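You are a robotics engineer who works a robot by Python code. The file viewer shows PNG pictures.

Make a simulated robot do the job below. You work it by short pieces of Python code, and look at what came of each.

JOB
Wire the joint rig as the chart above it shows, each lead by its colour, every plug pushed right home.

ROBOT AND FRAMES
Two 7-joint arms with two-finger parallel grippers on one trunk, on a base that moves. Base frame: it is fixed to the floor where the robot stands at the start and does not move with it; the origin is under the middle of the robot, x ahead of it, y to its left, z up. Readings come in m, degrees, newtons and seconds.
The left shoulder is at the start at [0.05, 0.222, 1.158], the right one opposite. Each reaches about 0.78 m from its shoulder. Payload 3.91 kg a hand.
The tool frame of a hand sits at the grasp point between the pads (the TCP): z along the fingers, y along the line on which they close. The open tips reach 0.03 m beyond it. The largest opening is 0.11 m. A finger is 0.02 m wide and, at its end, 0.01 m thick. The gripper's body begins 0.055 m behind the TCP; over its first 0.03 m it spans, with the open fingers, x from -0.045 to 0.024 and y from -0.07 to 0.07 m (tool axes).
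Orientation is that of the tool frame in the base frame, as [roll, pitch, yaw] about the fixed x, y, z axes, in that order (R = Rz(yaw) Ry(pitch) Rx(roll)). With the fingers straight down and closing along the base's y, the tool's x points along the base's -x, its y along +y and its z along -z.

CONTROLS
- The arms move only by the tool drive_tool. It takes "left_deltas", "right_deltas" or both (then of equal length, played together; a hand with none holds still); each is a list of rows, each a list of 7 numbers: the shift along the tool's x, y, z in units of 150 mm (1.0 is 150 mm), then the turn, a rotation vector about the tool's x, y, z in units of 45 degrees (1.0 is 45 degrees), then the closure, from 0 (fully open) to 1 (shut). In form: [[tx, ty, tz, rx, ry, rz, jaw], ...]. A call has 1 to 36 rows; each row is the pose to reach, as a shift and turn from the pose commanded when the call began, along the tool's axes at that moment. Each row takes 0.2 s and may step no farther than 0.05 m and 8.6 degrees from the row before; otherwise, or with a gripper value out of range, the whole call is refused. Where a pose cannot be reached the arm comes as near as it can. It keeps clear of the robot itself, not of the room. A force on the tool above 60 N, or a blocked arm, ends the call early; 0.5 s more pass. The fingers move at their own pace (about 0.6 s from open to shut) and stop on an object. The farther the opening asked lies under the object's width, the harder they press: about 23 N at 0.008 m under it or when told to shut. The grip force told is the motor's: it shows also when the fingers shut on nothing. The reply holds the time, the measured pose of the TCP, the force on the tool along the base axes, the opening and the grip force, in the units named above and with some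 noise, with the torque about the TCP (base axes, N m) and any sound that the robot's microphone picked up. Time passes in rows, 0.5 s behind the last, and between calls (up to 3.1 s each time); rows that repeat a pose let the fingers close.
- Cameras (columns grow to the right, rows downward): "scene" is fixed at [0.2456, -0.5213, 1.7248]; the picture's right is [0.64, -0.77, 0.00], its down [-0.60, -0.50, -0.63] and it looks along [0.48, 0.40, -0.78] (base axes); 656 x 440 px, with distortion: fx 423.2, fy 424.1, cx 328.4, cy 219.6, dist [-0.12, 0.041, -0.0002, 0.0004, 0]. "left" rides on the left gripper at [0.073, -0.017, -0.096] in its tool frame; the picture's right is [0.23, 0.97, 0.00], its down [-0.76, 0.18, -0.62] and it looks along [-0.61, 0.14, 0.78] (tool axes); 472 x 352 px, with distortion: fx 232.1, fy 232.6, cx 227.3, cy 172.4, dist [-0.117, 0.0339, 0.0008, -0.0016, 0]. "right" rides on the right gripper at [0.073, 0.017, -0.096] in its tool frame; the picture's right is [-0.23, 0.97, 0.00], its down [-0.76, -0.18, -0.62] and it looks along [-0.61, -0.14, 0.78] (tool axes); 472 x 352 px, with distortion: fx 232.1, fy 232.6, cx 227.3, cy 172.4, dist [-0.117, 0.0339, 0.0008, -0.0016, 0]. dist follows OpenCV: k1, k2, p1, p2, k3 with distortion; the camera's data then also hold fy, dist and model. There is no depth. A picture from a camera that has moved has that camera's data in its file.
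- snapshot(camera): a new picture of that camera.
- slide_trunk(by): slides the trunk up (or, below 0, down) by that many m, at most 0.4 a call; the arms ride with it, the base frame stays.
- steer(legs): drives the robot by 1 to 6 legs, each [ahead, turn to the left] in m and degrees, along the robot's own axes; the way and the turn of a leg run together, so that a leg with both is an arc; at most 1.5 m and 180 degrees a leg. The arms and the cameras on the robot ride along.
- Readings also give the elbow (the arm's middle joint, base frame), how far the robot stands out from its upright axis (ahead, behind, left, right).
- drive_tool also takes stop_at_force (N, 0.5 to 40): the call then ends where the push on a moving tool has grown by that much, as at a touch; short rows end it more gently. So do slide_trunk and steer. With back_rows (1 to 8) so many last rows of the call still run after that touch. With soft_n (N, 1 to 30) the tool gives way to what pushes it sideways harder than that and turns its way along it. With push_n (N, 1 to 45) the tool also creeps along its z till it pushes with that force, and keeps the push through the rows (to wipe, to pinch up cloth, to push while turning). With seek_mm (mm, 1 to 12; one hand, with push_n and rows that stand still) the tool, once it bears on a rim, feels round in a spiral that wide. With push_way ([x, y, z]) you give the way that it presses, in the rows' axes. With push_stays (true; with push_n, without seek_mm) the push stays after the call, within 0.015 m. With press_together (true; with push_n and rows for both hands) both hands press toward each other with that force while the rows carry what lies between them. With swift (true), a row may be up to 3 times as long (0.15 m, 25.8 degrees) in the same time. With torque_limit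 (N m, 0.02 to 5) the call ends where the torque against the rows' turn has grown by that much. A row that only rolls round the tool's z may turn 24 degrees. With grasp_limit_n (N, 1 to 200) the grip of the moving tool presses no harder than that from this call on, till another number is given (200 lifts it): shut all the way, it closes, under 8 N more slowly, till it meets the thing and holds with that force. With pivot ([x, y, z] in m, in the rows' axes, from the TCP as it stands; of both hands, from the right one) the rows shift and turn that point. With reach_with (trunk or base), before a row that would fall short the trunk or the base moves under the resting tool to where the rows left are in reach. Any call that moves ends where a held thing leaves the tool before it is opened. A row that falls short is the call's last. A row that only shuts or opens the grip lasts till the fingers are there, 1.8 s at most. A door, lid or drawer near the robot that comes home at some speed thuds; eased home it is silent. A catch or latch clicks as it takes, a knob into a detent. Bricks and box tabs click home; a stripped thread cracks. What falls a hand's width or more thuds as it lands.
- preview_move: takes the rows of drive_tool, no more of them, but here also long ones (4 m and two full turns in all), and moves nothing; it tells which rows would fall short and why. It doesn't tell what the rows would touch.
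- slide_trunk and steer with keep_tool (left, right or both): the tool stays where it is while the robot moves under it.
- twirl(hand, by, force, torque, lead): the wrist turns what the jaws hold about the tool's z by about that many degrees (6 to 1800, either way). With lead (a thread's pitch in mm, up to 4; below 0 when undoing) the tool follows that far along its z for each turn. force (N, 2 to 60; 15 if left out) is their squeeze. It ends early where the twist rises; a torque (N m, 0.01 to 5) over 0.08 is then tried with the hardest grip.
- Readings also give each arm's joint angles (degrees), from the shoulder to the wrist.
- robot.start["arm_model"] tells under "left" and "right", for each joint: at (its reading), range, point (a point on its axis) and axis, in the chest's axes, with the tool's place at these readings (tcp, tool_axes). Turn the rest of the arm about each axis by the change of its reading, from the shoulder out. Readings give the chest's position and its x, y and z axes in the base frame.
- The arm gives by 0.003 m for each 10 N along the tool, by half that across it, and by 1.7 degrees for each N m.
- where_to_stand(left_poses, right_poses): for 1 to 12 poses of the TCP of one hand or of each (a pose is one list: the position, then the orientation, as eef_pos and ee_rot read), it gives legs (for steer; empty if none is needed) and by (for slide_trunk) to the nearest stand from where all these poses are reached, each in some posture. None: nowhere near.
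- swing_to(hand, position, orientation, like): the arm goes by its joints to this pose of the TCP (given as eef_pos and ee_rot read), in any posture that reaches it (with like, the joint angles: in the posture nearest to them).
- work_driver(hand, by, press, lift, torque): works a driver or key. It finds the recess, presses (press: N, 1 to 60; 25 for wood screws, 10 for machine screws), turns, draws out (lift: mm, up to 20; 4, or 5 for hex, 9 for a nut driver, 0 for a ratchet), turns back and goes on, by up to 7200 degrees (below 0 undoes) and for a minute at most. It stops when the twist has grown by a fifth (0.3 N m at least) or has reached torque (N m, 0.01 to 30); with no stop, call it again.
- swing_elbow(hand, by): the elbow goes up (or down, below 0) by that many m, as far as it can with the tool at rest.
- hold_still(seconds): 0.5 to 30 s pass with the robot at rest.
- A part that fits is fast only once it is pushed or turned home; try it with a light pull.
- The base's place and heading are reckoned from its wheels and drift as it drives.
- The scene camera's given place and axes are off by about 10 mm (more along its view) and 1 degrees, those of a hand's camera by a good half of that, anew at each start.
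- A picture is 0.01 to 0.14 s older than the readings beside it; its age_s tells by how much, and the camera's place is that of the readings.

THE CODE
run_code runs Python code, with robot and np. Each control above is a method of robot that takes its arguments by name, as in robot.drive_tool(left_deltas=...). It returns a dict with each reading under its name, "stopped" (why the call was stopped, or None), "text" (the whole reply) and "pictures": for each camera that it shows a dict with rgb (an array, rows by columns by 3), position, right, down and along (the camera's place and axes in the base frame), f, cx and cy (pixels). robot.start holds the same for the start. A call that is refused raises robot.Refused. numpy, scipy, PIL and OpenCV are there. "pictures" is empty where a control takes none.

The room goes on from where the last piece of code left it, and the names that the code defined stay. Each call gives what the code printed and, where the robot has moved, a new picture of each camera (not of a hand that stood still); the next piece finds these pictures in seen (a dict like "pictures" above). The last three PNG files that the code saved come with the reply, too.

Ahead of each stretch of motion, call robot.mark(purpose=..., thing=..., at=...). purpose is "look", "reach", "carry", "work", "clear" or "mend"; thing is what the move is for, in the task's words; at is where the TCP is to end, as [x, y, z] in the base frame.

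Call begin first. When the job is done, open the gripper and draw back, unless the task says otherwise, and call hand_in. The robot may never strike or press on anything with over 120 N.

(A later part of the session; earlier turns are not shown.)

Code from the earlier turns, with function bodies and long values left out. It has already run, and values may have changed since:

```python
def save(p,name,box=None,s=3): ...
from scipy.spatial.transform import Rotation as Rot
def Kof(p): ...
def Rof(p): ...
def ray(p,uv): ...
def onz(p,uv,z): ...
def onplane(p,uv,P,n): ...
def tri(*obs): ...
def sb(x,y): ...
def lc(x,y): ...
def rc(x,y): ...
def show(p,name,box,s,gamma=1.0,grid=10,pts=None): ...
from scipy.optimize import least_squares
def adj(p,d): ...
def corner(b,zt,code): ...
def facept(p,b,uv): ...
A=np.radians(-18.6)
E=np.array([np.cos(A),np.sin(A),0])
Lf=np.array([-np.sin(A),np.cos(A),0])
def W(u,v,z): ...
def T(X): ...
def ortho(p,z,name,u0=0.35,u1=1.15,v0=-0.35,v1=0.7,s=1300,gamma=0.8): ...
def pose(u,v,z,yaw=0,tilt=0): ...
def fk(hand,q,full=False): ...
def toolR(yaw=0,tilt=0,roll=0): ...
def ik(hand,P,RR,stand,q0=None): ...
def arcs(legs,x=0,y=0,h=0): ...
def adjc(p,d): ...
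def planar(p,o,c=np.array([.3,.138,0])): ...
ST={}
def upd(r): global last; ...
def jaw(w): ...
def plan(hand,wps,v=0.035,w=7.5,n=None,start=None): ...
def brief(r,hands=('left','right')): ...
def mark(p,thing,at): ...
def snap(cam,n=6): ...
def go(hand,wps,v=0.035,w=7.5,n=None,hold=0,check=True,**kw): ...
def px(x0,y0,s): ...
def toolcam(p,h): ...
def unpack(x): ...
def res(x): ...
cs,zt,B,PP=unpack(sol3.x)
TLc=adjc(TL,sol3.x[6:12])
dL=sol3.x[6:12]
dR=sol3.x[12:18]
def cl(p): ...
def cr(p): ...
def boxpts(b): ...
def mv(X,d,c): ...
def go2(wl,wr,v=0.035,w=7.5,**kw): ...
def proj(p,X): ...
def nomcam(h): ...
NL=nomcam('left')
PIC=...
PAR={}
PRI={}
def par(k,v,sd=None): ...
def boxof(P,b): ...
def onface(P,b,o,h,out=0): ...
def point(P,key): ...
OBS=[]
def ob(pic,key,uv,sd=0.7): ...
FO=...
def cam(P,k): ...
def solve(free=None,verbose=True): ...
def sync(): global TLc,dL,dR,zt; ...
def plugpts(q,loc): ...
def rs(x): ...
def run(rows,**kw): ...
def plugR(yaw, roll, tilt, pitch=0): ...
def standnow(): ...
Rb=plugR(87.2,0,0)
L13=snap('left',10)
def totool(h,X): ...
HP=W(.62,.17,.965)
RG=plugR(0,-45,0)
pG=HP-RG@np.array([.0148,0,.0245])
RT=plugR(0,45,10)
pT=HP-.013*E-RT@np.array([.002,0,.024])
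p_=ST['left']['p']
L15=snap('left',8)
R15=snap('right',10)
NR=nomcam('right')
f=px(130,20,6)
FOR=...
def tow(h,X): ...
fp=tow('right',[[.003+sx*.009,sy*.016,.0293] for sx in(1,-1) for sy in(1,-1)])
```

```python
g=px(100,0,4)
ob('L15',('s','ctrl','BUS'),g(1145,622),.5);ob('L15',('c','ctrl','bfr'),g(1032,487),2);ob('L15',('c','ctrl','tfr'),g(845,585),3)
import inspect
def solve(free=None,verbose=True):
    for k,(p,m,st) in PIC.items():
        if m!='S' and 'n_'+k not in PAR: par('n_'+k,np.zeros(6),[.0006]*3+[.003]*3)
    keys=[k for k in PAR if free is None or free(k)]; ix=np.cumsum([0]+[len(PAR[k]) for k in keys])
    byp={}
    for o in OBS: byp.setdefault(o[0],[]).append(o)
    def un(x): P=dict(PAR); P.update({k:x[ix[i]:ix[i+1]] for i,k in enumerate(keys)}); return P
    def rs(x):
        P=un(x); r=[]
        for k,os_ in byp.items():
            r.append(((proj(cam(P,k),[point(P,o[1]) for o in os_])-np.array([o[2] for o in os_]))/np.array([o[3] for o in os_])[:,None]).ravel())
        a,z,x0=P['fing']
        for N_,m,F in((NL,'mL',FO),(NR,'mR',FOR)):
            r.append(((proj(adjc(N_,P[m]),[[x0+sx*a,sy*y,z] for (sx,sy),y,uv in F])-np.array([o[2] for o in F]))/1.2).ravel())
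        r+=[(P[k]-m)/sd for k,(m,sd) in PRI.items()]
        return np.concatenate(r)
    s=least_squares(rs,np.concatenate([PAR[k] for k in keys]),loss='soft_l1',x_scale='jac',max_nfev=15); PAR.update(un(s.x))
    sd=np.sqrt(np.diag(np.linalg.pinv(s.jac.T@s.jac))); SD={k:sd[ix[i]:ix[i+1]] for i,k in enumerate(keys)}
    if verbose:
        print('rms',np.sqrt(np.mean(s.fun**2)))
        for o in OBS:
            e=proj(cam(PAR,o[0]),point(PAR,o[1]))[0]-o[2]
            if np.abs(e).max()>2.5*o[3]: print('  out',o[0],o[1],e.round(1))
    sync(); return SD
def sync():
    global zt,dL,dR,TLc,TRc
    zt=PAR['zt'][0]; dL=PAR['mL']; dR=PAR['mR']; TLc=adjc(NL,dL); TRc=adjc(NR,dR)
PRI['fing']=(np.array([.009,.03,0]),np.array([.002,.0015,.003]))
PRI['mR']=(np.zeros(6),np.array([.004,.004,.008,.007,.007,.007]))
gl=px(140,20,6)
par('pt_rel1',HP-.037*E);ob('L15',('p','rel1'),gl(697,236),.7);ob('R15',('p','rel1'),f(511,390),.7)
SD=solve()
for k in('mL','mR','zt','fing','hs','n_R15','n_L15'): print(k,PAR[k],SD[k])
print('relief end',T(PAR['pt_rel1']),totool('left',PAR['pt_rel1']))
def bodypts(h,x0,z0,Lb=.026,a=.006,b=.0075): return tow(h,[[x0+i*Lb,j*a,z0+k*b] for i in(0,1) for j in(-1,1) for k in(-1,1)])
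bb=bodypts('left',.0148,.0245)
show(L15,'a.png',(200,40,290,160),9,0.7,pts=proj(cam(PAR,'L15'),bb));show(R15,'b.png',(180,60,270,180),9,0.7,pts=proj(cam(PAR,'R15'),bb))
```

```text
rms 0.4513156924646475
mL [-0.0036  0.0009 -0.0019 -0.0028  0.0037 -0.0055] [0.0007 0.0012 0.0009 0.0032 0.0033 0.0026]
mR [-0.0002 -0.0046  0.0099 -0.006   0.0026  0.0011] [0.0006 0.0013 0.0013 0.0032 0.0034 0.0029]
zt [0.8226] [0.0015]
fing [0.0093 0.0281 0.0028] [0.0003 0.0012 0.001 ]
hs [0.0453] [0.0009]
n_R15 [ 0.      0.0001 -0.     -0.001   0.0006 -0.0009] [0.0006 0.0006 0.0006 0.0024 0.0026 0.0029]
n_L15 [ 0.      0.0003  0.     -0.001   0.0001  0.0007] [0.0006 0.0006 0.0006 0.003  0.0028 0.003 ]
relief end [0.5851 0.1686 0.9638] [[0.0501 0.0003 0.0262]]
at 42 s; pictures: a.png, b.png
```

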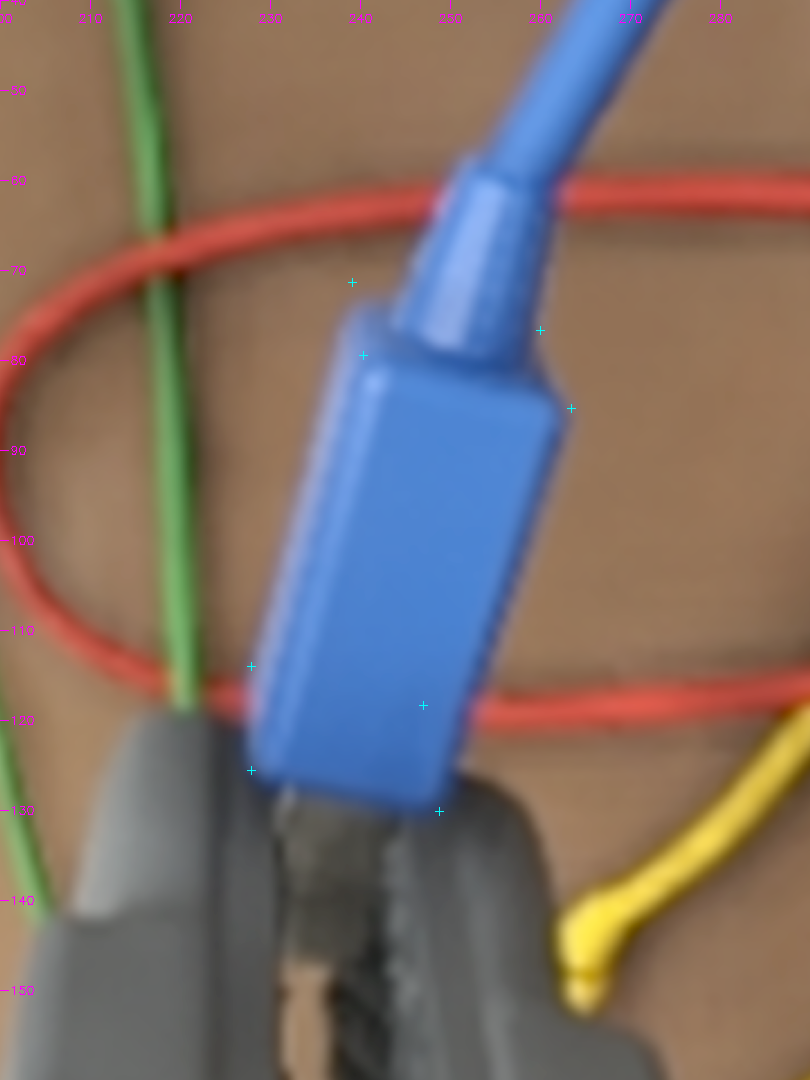

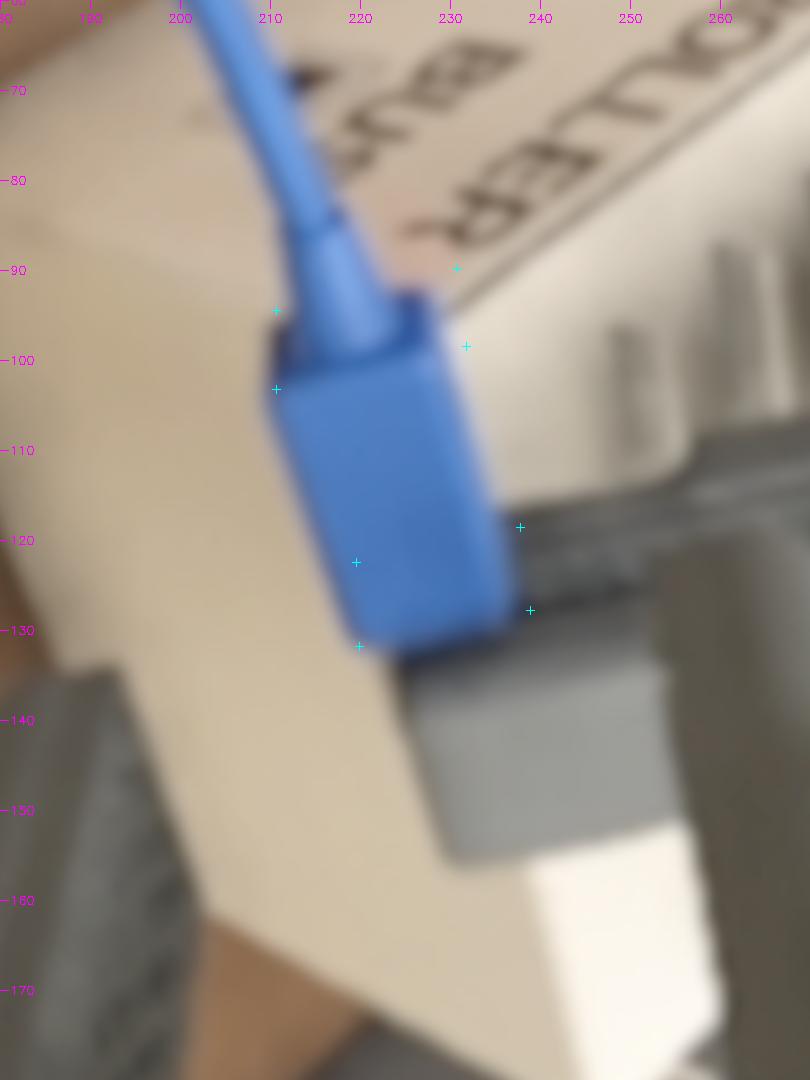

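```python
HPm=tow('left',[.0145,0,.0255])[0]; ax=-ST['left']['R'][:,0]
pT=HPm-.013*ax-RT@np.array([.003,0,.022])
mark('reach','blue lead plug',pT)
go('right',[(pT,RT,jaw(.028))],v=0.016)
L16=snap('left',6);R16=snap('right',8)
show(L16,'a.png',(140,20,340,200),5,0.7);show(R16,'b.png',(130,40,330,220),5,0.7)
```

```text
t 43.4 stopped None
right uvz [0.606  0.1533 0.9819] yaw -6.9 tilt 6.7 roll 45.3 F [-0.3 -0.2  0.4] M [ 0.02 -0.02 -0.03] open 0.0292 grip 0.0 q [92.3, 57.6, -101.9, 128.4, -87.1, 35.9, -110.6]
  | right joints allow a turn about the tool's z of: [280.0, -60.0]
at 43 s; pictures: scene, right, a.png, b.png
```

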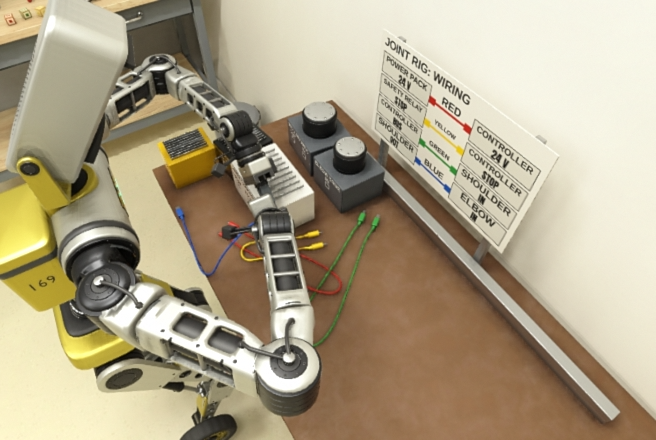

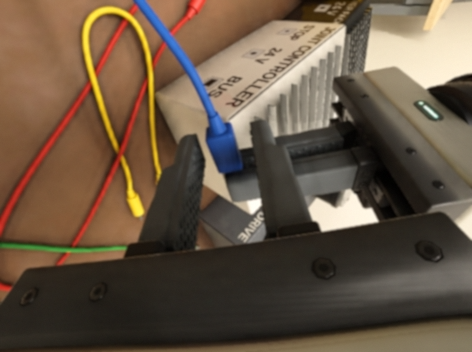

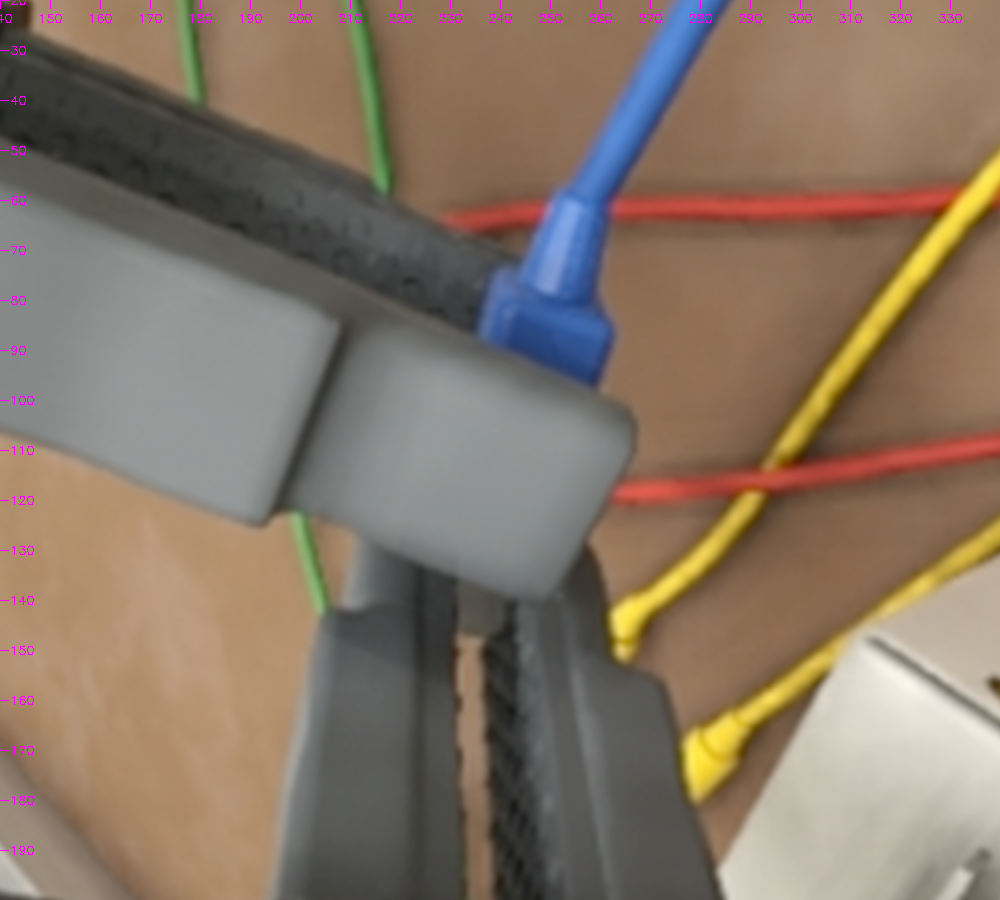

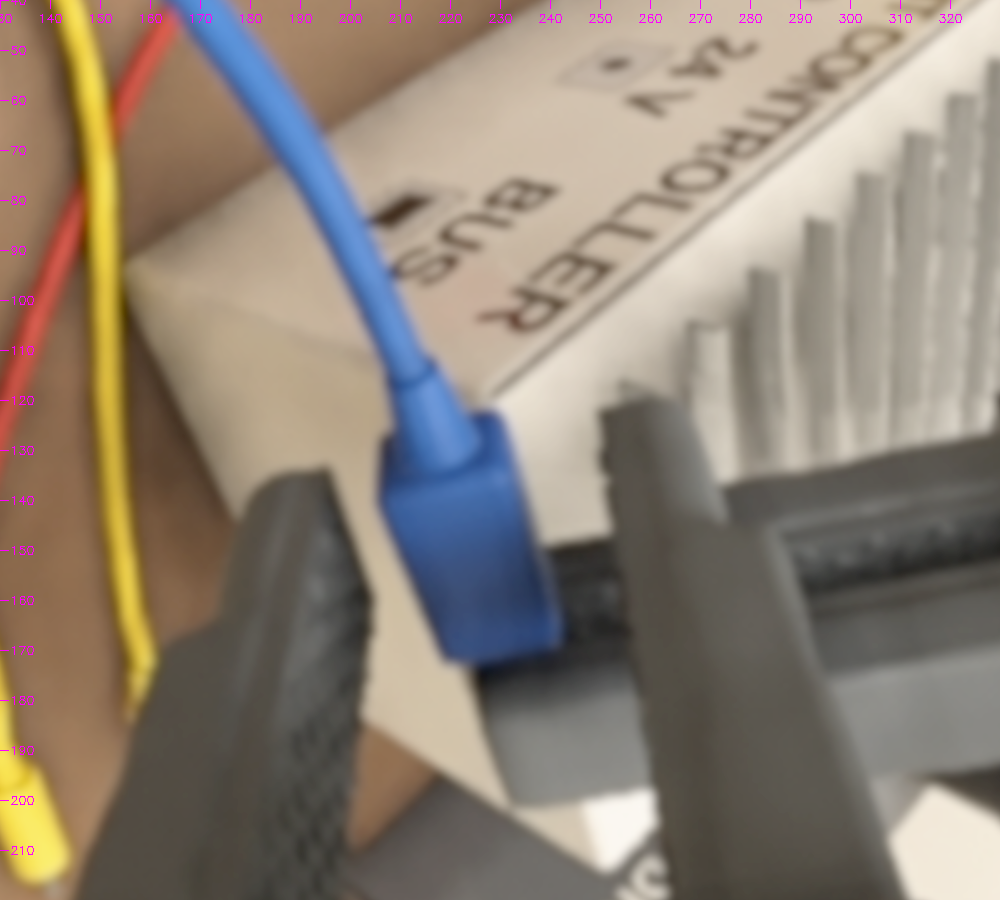

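```python
r=run({'right':[[0,0,0,0,0,0,1.0]]})
print(r['left_wrist_force'])
assert 0.009<r['right_opening']<0.016
ROut=plugR(0,-10,0)
mark('clear','blue lead plug',W(.6,.42,1.06))
r=run({'left':[[0,0,0,0,0,0,jaw(.03)]]})
R17=snap('right',8);L17=snap('left',6)
show(L17,'a.png',(140,20,340,200),5,0.7);show(R17,'b.png',(170,80,290,220),7,0.7)
```

```text
t 43.9 stopped None
right uvz [0.6048 0.1529 0.9814] yaw -6.7 tilt 7.2 roll 44.8 F [ 1.  -0.4  0.2] M [-0.05  0.03 -0.04] open 0.014 grip 23.1 q [92.4, 57.5, -102.1, 128.7, -88.2, 36.0, -110.0]
  | right joints allow a turn about the tool's z of: [280.0, -60.0]
[0.3, 0.3, 1.4]
t 44.5 stopped None
left uvz [0.6349 0.1891 0.98  ] yaw 0.1 tilt 0.1 roll -45.2 F [-0.4 -0.6 -0.2] M [-0.03  0.01 -0.01] open 0.03 grip 0.1 q [84.4, 35.2, -91.3, 111.2, -82.9, 43.7, -108.4]
  | left joints allow a turn about the tool's z of: [60.0, -360.0]
at 45 s; pictures: scene, right, left, a.png, b.png
```

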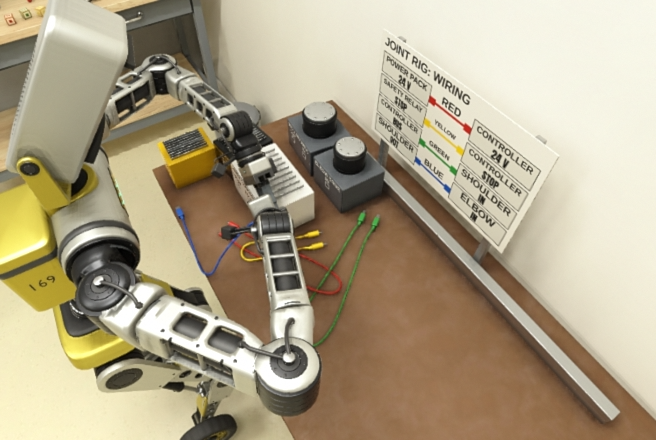

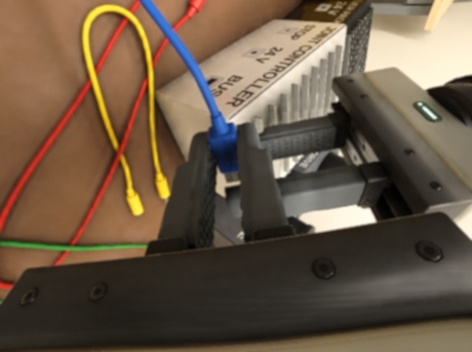

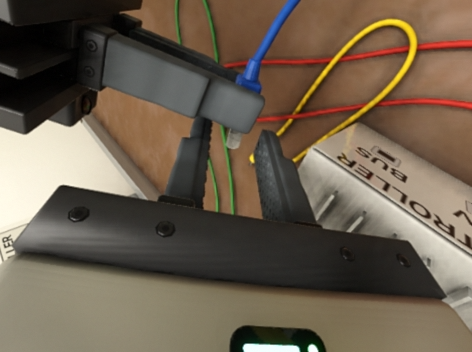

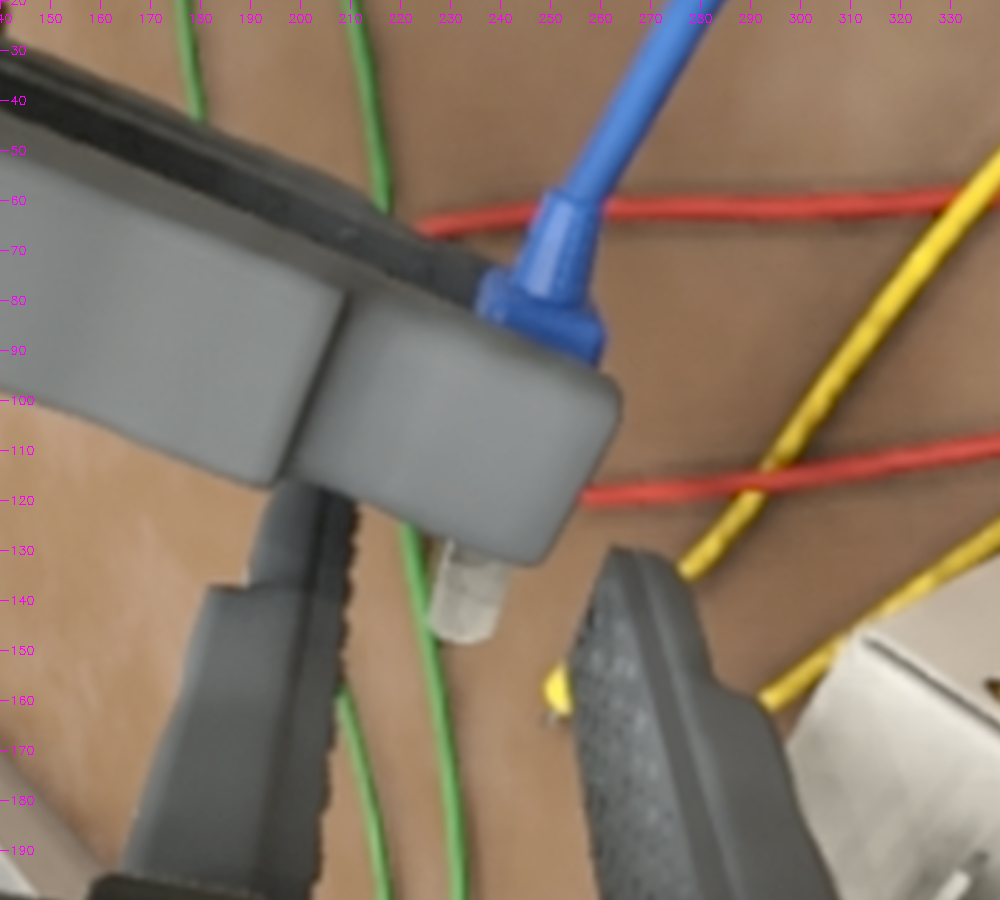

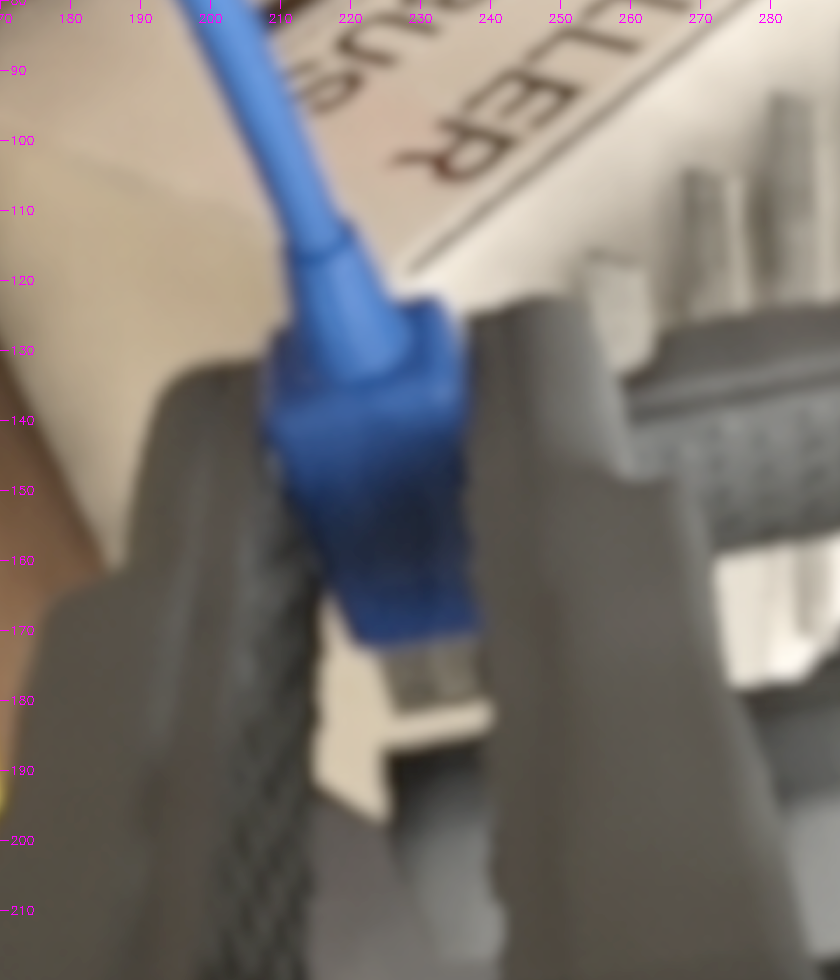

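```python
def plugT(q):
    # q: x of body front, y, z, pitch(deg), yaw(deg) in the tool frame -> origin, axis, side, up
    t=np.radians(q[3]); y=np.radians(q[4]) if len(q)>4 else 0
    a=np.array([-np.cos(t)*np.cos(y),np.sin(y),np.sin(t)*np.cos(y)]); up=np.array([-np.sin(t),0,-np.cos(t)]); sd=np.cross(up,a); return np.array(q[:3]),a,sd,up
def pl(q,loc):
    o,a,sd,up=plugT(q); return np.array([o+x*a+y*sd+z*up for x,y,z in loc])
BOXW=[(x,y,z) for x in(0,-.025) for y in(-.007,.007) for z in(-.006,.006)]; SHW=[(.012,y,z) for y in(-.00585,.00585) for z in(-.004,.004)]; REL=[(-.0355,0,0)]
qR=[-.0098,0,.0243,10]
show(R17,'b.png',(190,100,260,200),11,0.7,pts=proj(TRc,pl(qR,BOXW+SHW+REL)))
show(L17,'a.png',(200,40,290,160),9,0.7,pts=proj(cl(L17),tow('right',pl(qR,BOXW+SHW+REL))))
X,e=tri((cl(L17),px(140,20,5)(555,195)),(cr(R17),px(170,80,7)(322,245)));print(totool('right',X),e,pl(qR,REL))
```

```text
[[0.024  0.0002 0.0167]] [0.0021, 0.0021] [[0.0252 0.     0.0181]]
at 45 s; pictures: b.png, a.png
```

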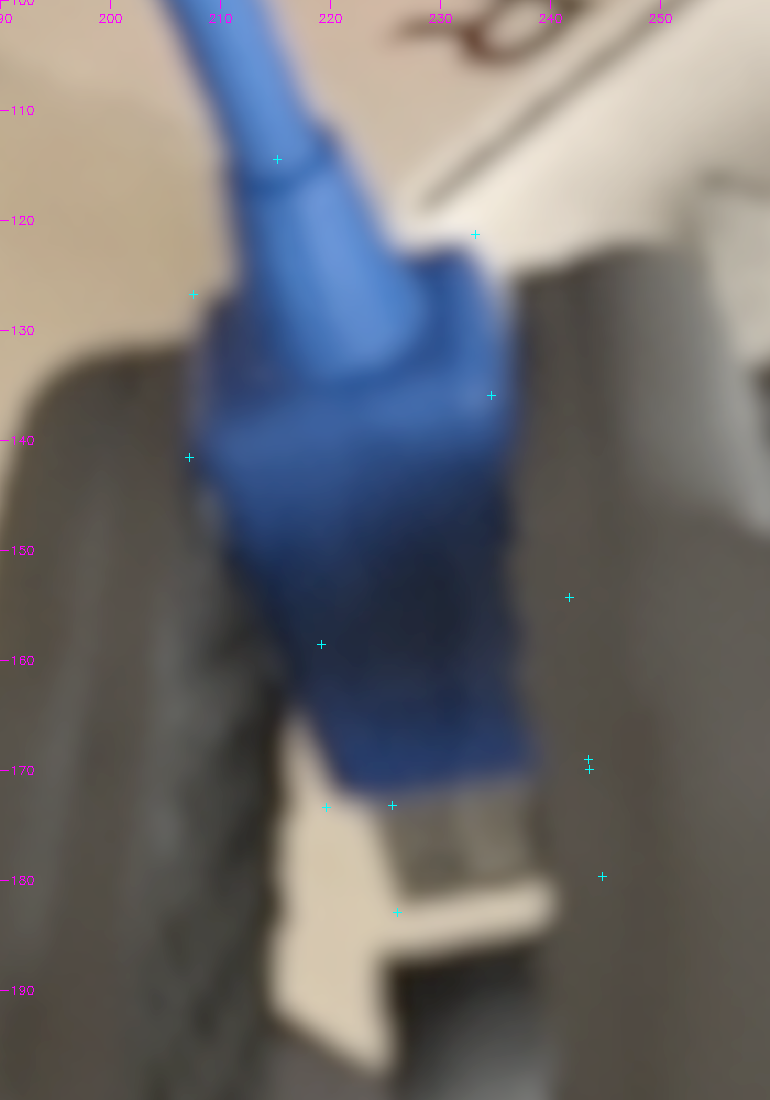

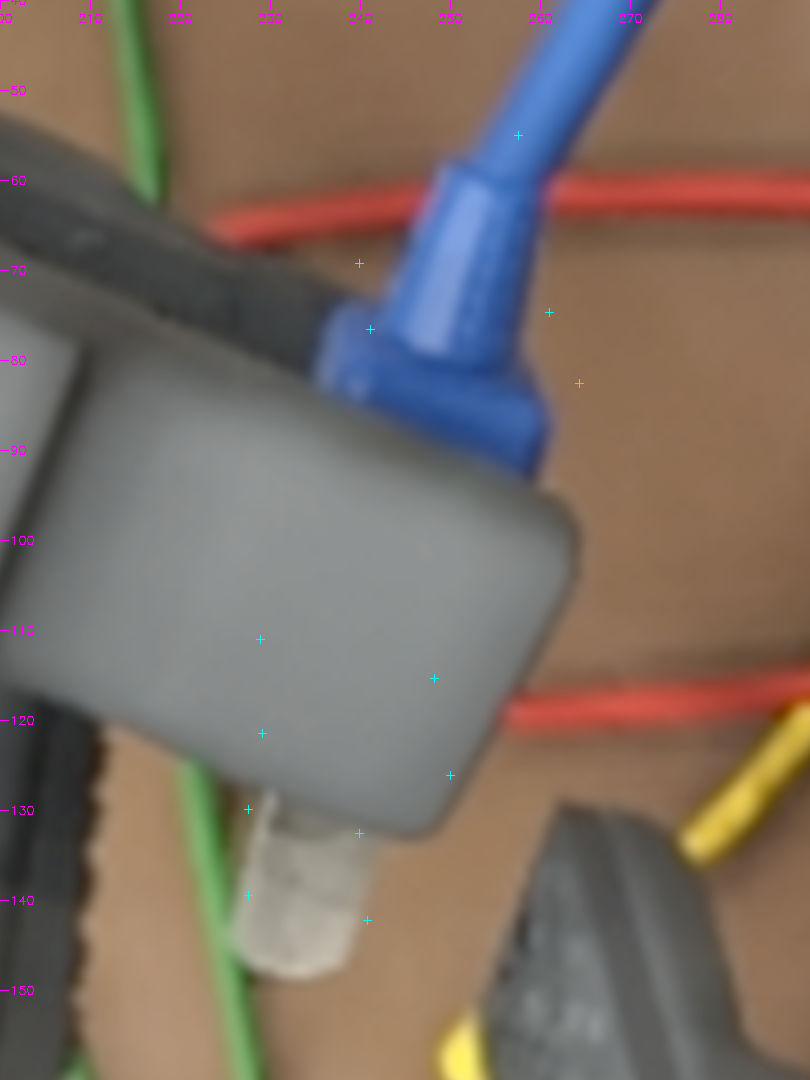

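```python
def sock(b,n):
    a=PAR['pos_'+b][2]; return point(PAR,('s',b,n)),np.degrees(a-A)
def holdpose(q,X,yaw,roll=0,pitch=0):
    # hand pose that puts the front of the plug's body (q) at X, pointing along yaw
    Rm=plugR(yaw,roll,q[3],pitch); return X-Rm@np.array(q[:3]),Rm
def axis(yaw): return np.cos(np.radians(yaw))*E+np.sin(np.radians(yaw))*Lf
Xs,ys=sock('el','elIN');print(T(Xs),ys)
pl_=ST['left']['p'];Rl=ST['left']['R']
mark('clear','blue lead plug',pl_-Rl[:,2]*.05)
go('left',[(pl_-Rl[:,2]*.045+.008*E,Rl)],v=0.025)
Xa=Xs-axis(ys)*.020+W(0,-.045,.008)
mark('carry','blue lead plug',holdpose(qR,Xs,ys)[0])
r=go2([(W(.64,.40,1.07),plugR(0,-40,5))],[holdpose(qR,W(.70,.125,.965),0,25),holdpose(qR,W(.795,.125,.93),0,3),holdpose(qR,W(.813,.15,.885),0,0),holdpose(qR,Xa,ys)],v=0.025,w=6)
R18=snap('right',10)
show(R18,'a.png',(130,40,400,240),5,0.6,pts=proj(cr(R18),[Xs]))
```

```text
[0.8354 0.2501 0.8679] -0.8109360115547223
t 45.8 stopped None
left uvz [0.6431 0.2192 1.0148] yaw 0.1 tilt 0.1 roll -45.2 F [0.3 0.  0.1] M [ 0.02 -0.    0.01] open 0.03 grip 0.1 q [86.5, 40.5, -87.2, 112.1, -76.0, 48.7, -113.3]
  | left joints allow a turn about the tool's z of: [60.0, -360.0]
t 49.1 stopped None
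left uvz [0.6393 0.3995 1.071 ] yaw 3.1 tilt 3.8 roll -39.9 F [-0.2 -0.7  0.3] M [ 0.    0.   -0.01] open 0.03 grip 0.1 q [90.2, 70.2, -79.1, 116.8, -61.5, 66.8, -133.1]
right uvz [0.8022 0.2061 0.8982] yaw -1.0 tilt 9.8 roll -0.1 F [-1.1 -2.3 -1.7] M [-0.04  0.01  0.07] open 0.014 grip 23.4 q [91.2, 3.8, -109.2, 59.4, -87.4, 68.8, -123.6]
  | left joints allow a turn about the tool's z of: [40.0, -310.0]
  | right joints allow a turn about the tool's z of: [300.0, -40.0]
at 49 s; pictures: scene, right, left, a.png
```

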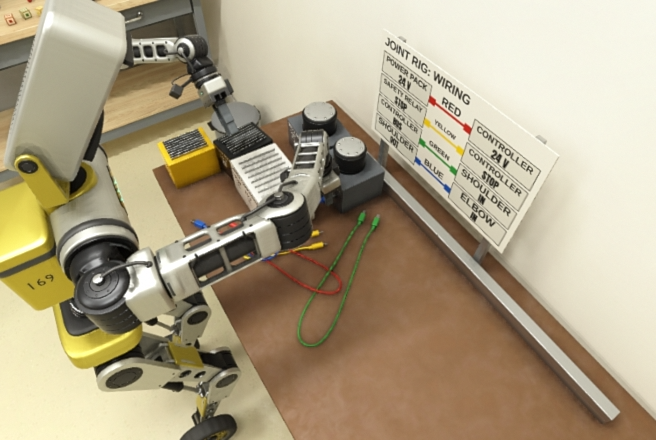

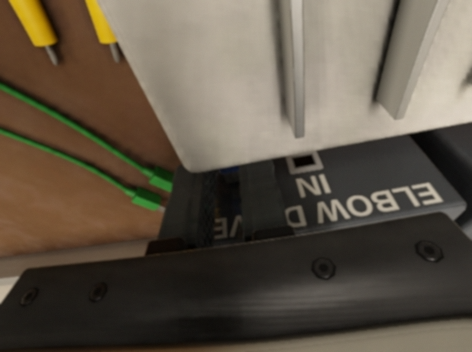

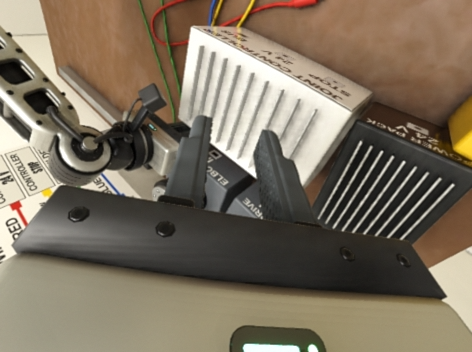

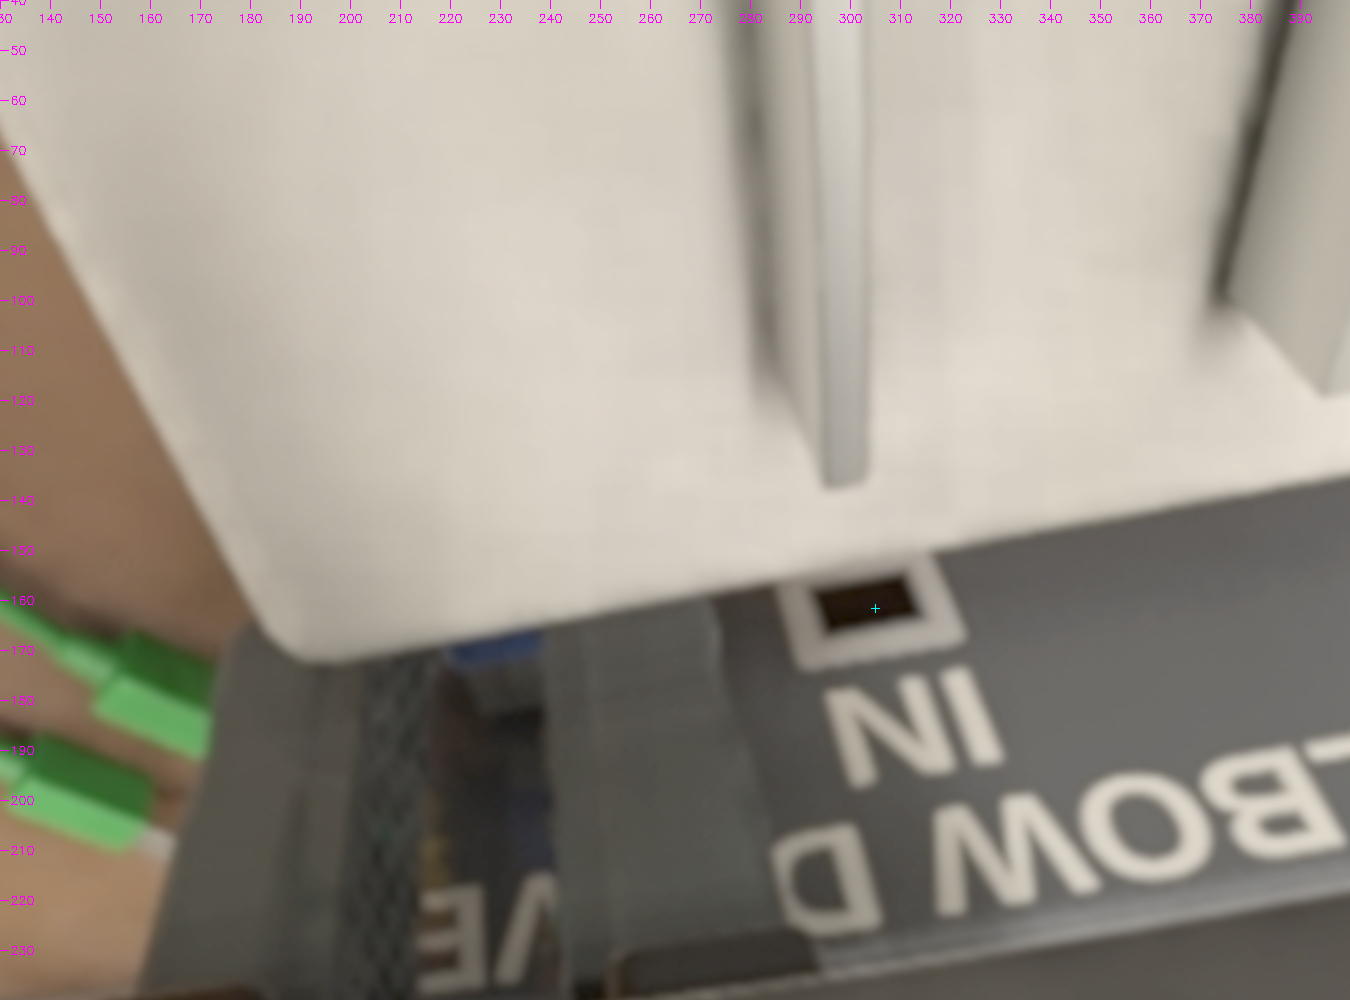

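```python
L18=snap('left',8);S3=snap('scene',8)
show(L18,'a.png',(100,0,340,200),6,0.7);show(S3,'b.png',(170,160,350,300),8,0.7)
f=px(130,40,5)
PIC['R18']=(R18,'R',1);ob('R18',('s','el','elIN'),f(866,604),.4);ob('R18',('c','ctrl','tbr'),f(285,672),5)
p=cr(R18)
def facecoords(p,b,uv):
    x,y,a=PAR['pos_'+b]; e=np.array([np.cos(a),np.sin(a),0]); l=np.array([-np.sin(a),np.cos(a),0]);X=onplane(p,uv,[x,y,zt],e); return np.array([(X-[x,y,zt])@l,X[2]-zt])
for uv in[(866,604),(812,591),(906,573),(921,618),(826,636),(800,672),(968,642)]: print(facecoords(p,'el',f(*uv)))
print(T(onz(p,f(500,640),zt+PAR['dim_ctrl'][2])),T(onz(p,f(1300,480),zt+PAR['dim_ctrl'][2])))
```

```text
[0.0729 0.0444]
[0.0666 0.0404]
[0.0794 0.0403]
[0.0791 0.0485]
[0.0666 0.0487]
[0.062  0.0538]
[0.0835 0.0539]
[0.7634 0.2134 0.9281] [0.7631 0.2565 0.9281]
at 49 s; pictures: a.png, b.png
```

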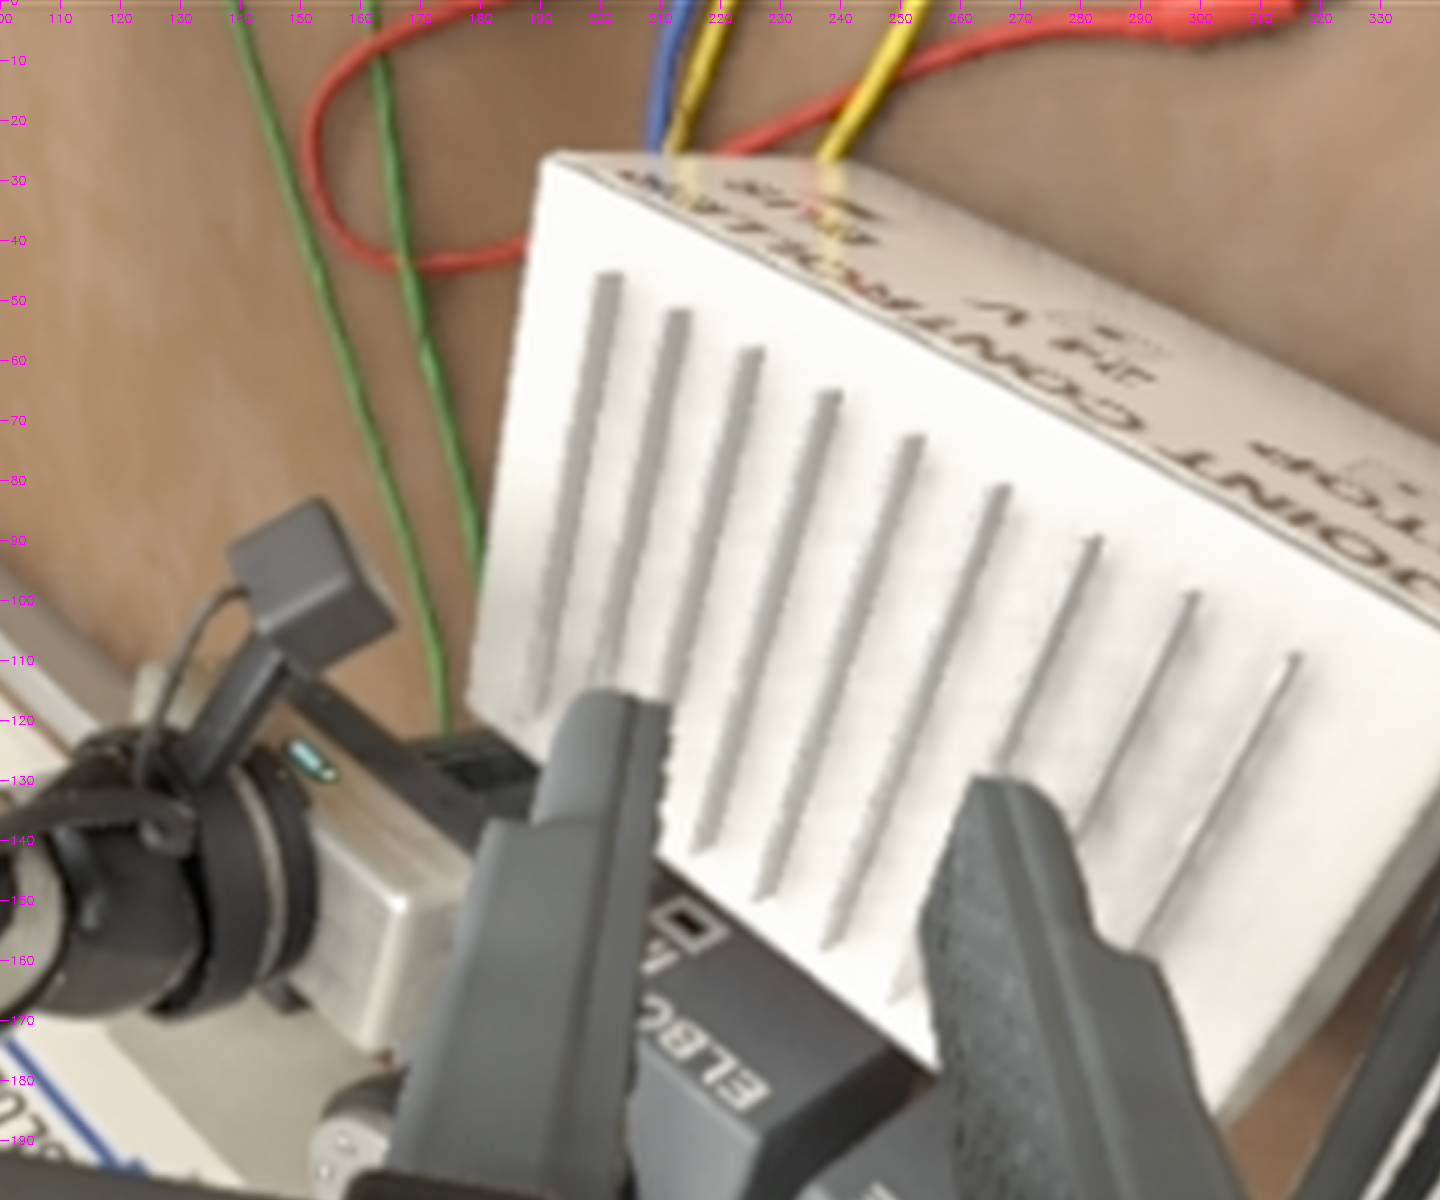

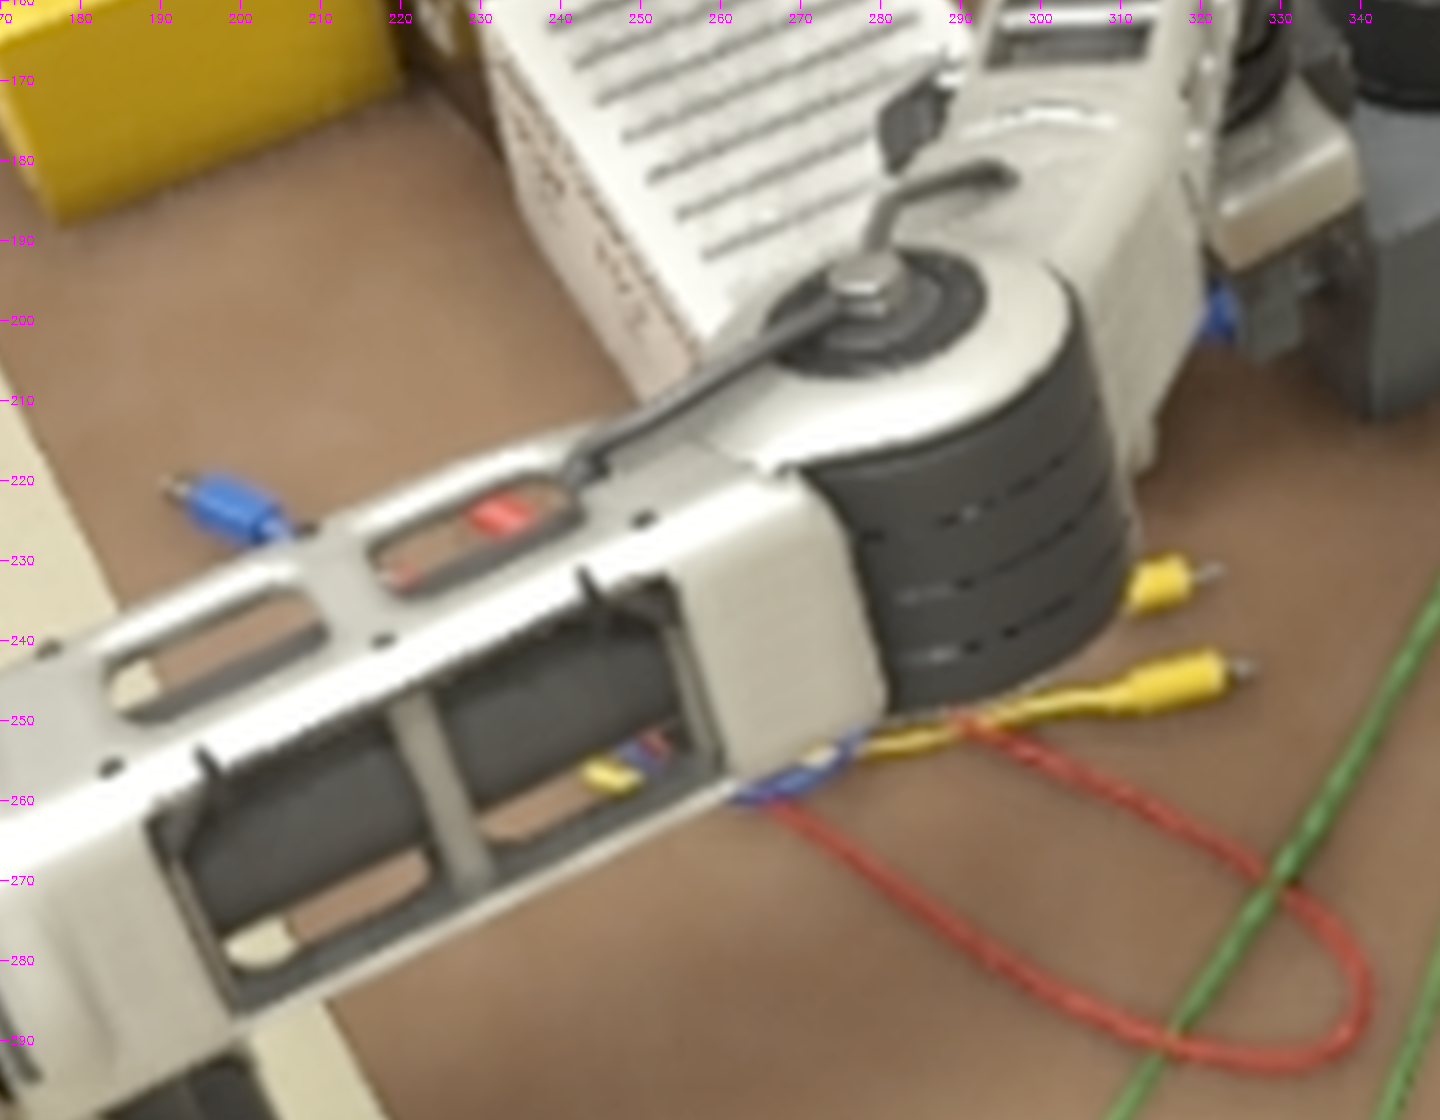

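```python
r=robot.hold_still(seconds=0.5);print(T(r['right_wrist_force']),T(r['right_ft_torque']),T(r['right_eef_pos']),T(ST['right']['p']))
R19=snap('right',8);print(T(R18['position']),T(R19['position']))
print(np.abs(R19['rgb'].astype(int)-R18['rgb']).mean())
print(facecoords(cr(R19),'el',f(866,604)))
```

```text
[-0.3746 -1.7087 -0.2   ] [-0.0474 -0.0159  0.06  ] [0.8004 0.2061 0.8995] [0.8016 0.2056 0.8982]
[0.7131 0.223  0.9813] [0.7131 0.2232 0.9815]
2.9037240787108374
[0.0733 0.0448]
at 50 s; pictures: scene
```

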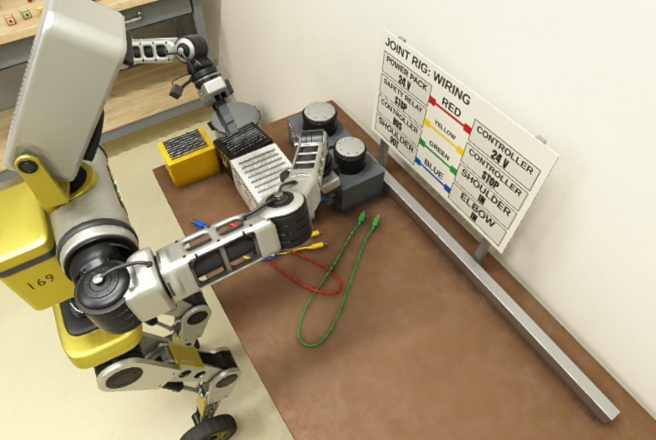

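```python
def campose(p,h):
    N_=NL if h=='left' else NR
    Rm=Rof(p).T@Rof(N_); U,_,Vt=np.linalg.svd(Rm); Rm=U@Vt
    return np.array(p['position'])-Rm@N_['position'],Rm
for p in(R18,R19):
    P_,Rm=campose(p,'right'); print(T(P_),np.degrees(Rot.from_matrix(Rm@ST['right']['R'].T).as_rotvec()))
def sock_in_tool(p,h,uv,b):
    c=cl(p) if h=='left' else cr(p)
    x,y,a=PAR['pos_'+b]; e=np.array([np.cos(a),np.sin(a),0]); X=onplane(c,uv,[x,y,zt],e)
    P_,Rm=campose(p,h); return (X-P_)@Rm
xs=np.mean([sock_in_tool(p,'right',f(866,604),'el') for p in(R18,R19)],0)
Xe=tow('right',xs)[0];print(T(Xe),T(Xs))
Xe[2]=0.5*(Xe[2]+Xs[2])
r=go('right',[holdpose(qR,Xe-axis(ys)*.0155+W(0,-.03,.004),ys),holdpose(qR,Xe-axis(ys)*.0155,ys)],v=0.008,hold=2,stop_at_force=7)
R20=snap('right',10)
show(R20,'a.png',(160,120,320,240),8,0.55,pts=proj(TRc,np.vstack([pl(qR,SHW),totool('right',Xe)])))
```

```text
[0.801  0.2045 0.899 ] [ 0.0443  0.2788 -0.1099]
[0.8011 0.2049 0.8993] [ 0.0632  0.2262 -0.0556]
[0.836  0.2504 0.8664] [0.8354 0.2501 0.8679]
t 51.0 stopped stopped in row 3 (right hand): the force on the tool changed by as much as was asked; the commanded pose now lies on the row's line, as far along as the tool got
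right uvz [0.8043 0.2144 0.8966] yaw -0.8 tilt 9.7 roll 0.2 F [-2.   1.2  0.3] M [0.01 0.06 0.1 ] open 0.014 grip 23.0 q [90.5, 2.3, -108.9, 57.1, -87.3, 68.7, -124.4]
  | right joints allow a turn about the tool's z of: [300.0, -40.0]
  | stopped in row 3 (right hand): the force on the tool changed by as much as was asked; the commanded pose now lies on the row's line, as far along as the tool got
at 51 s; pictures: scene, right, a.png
```

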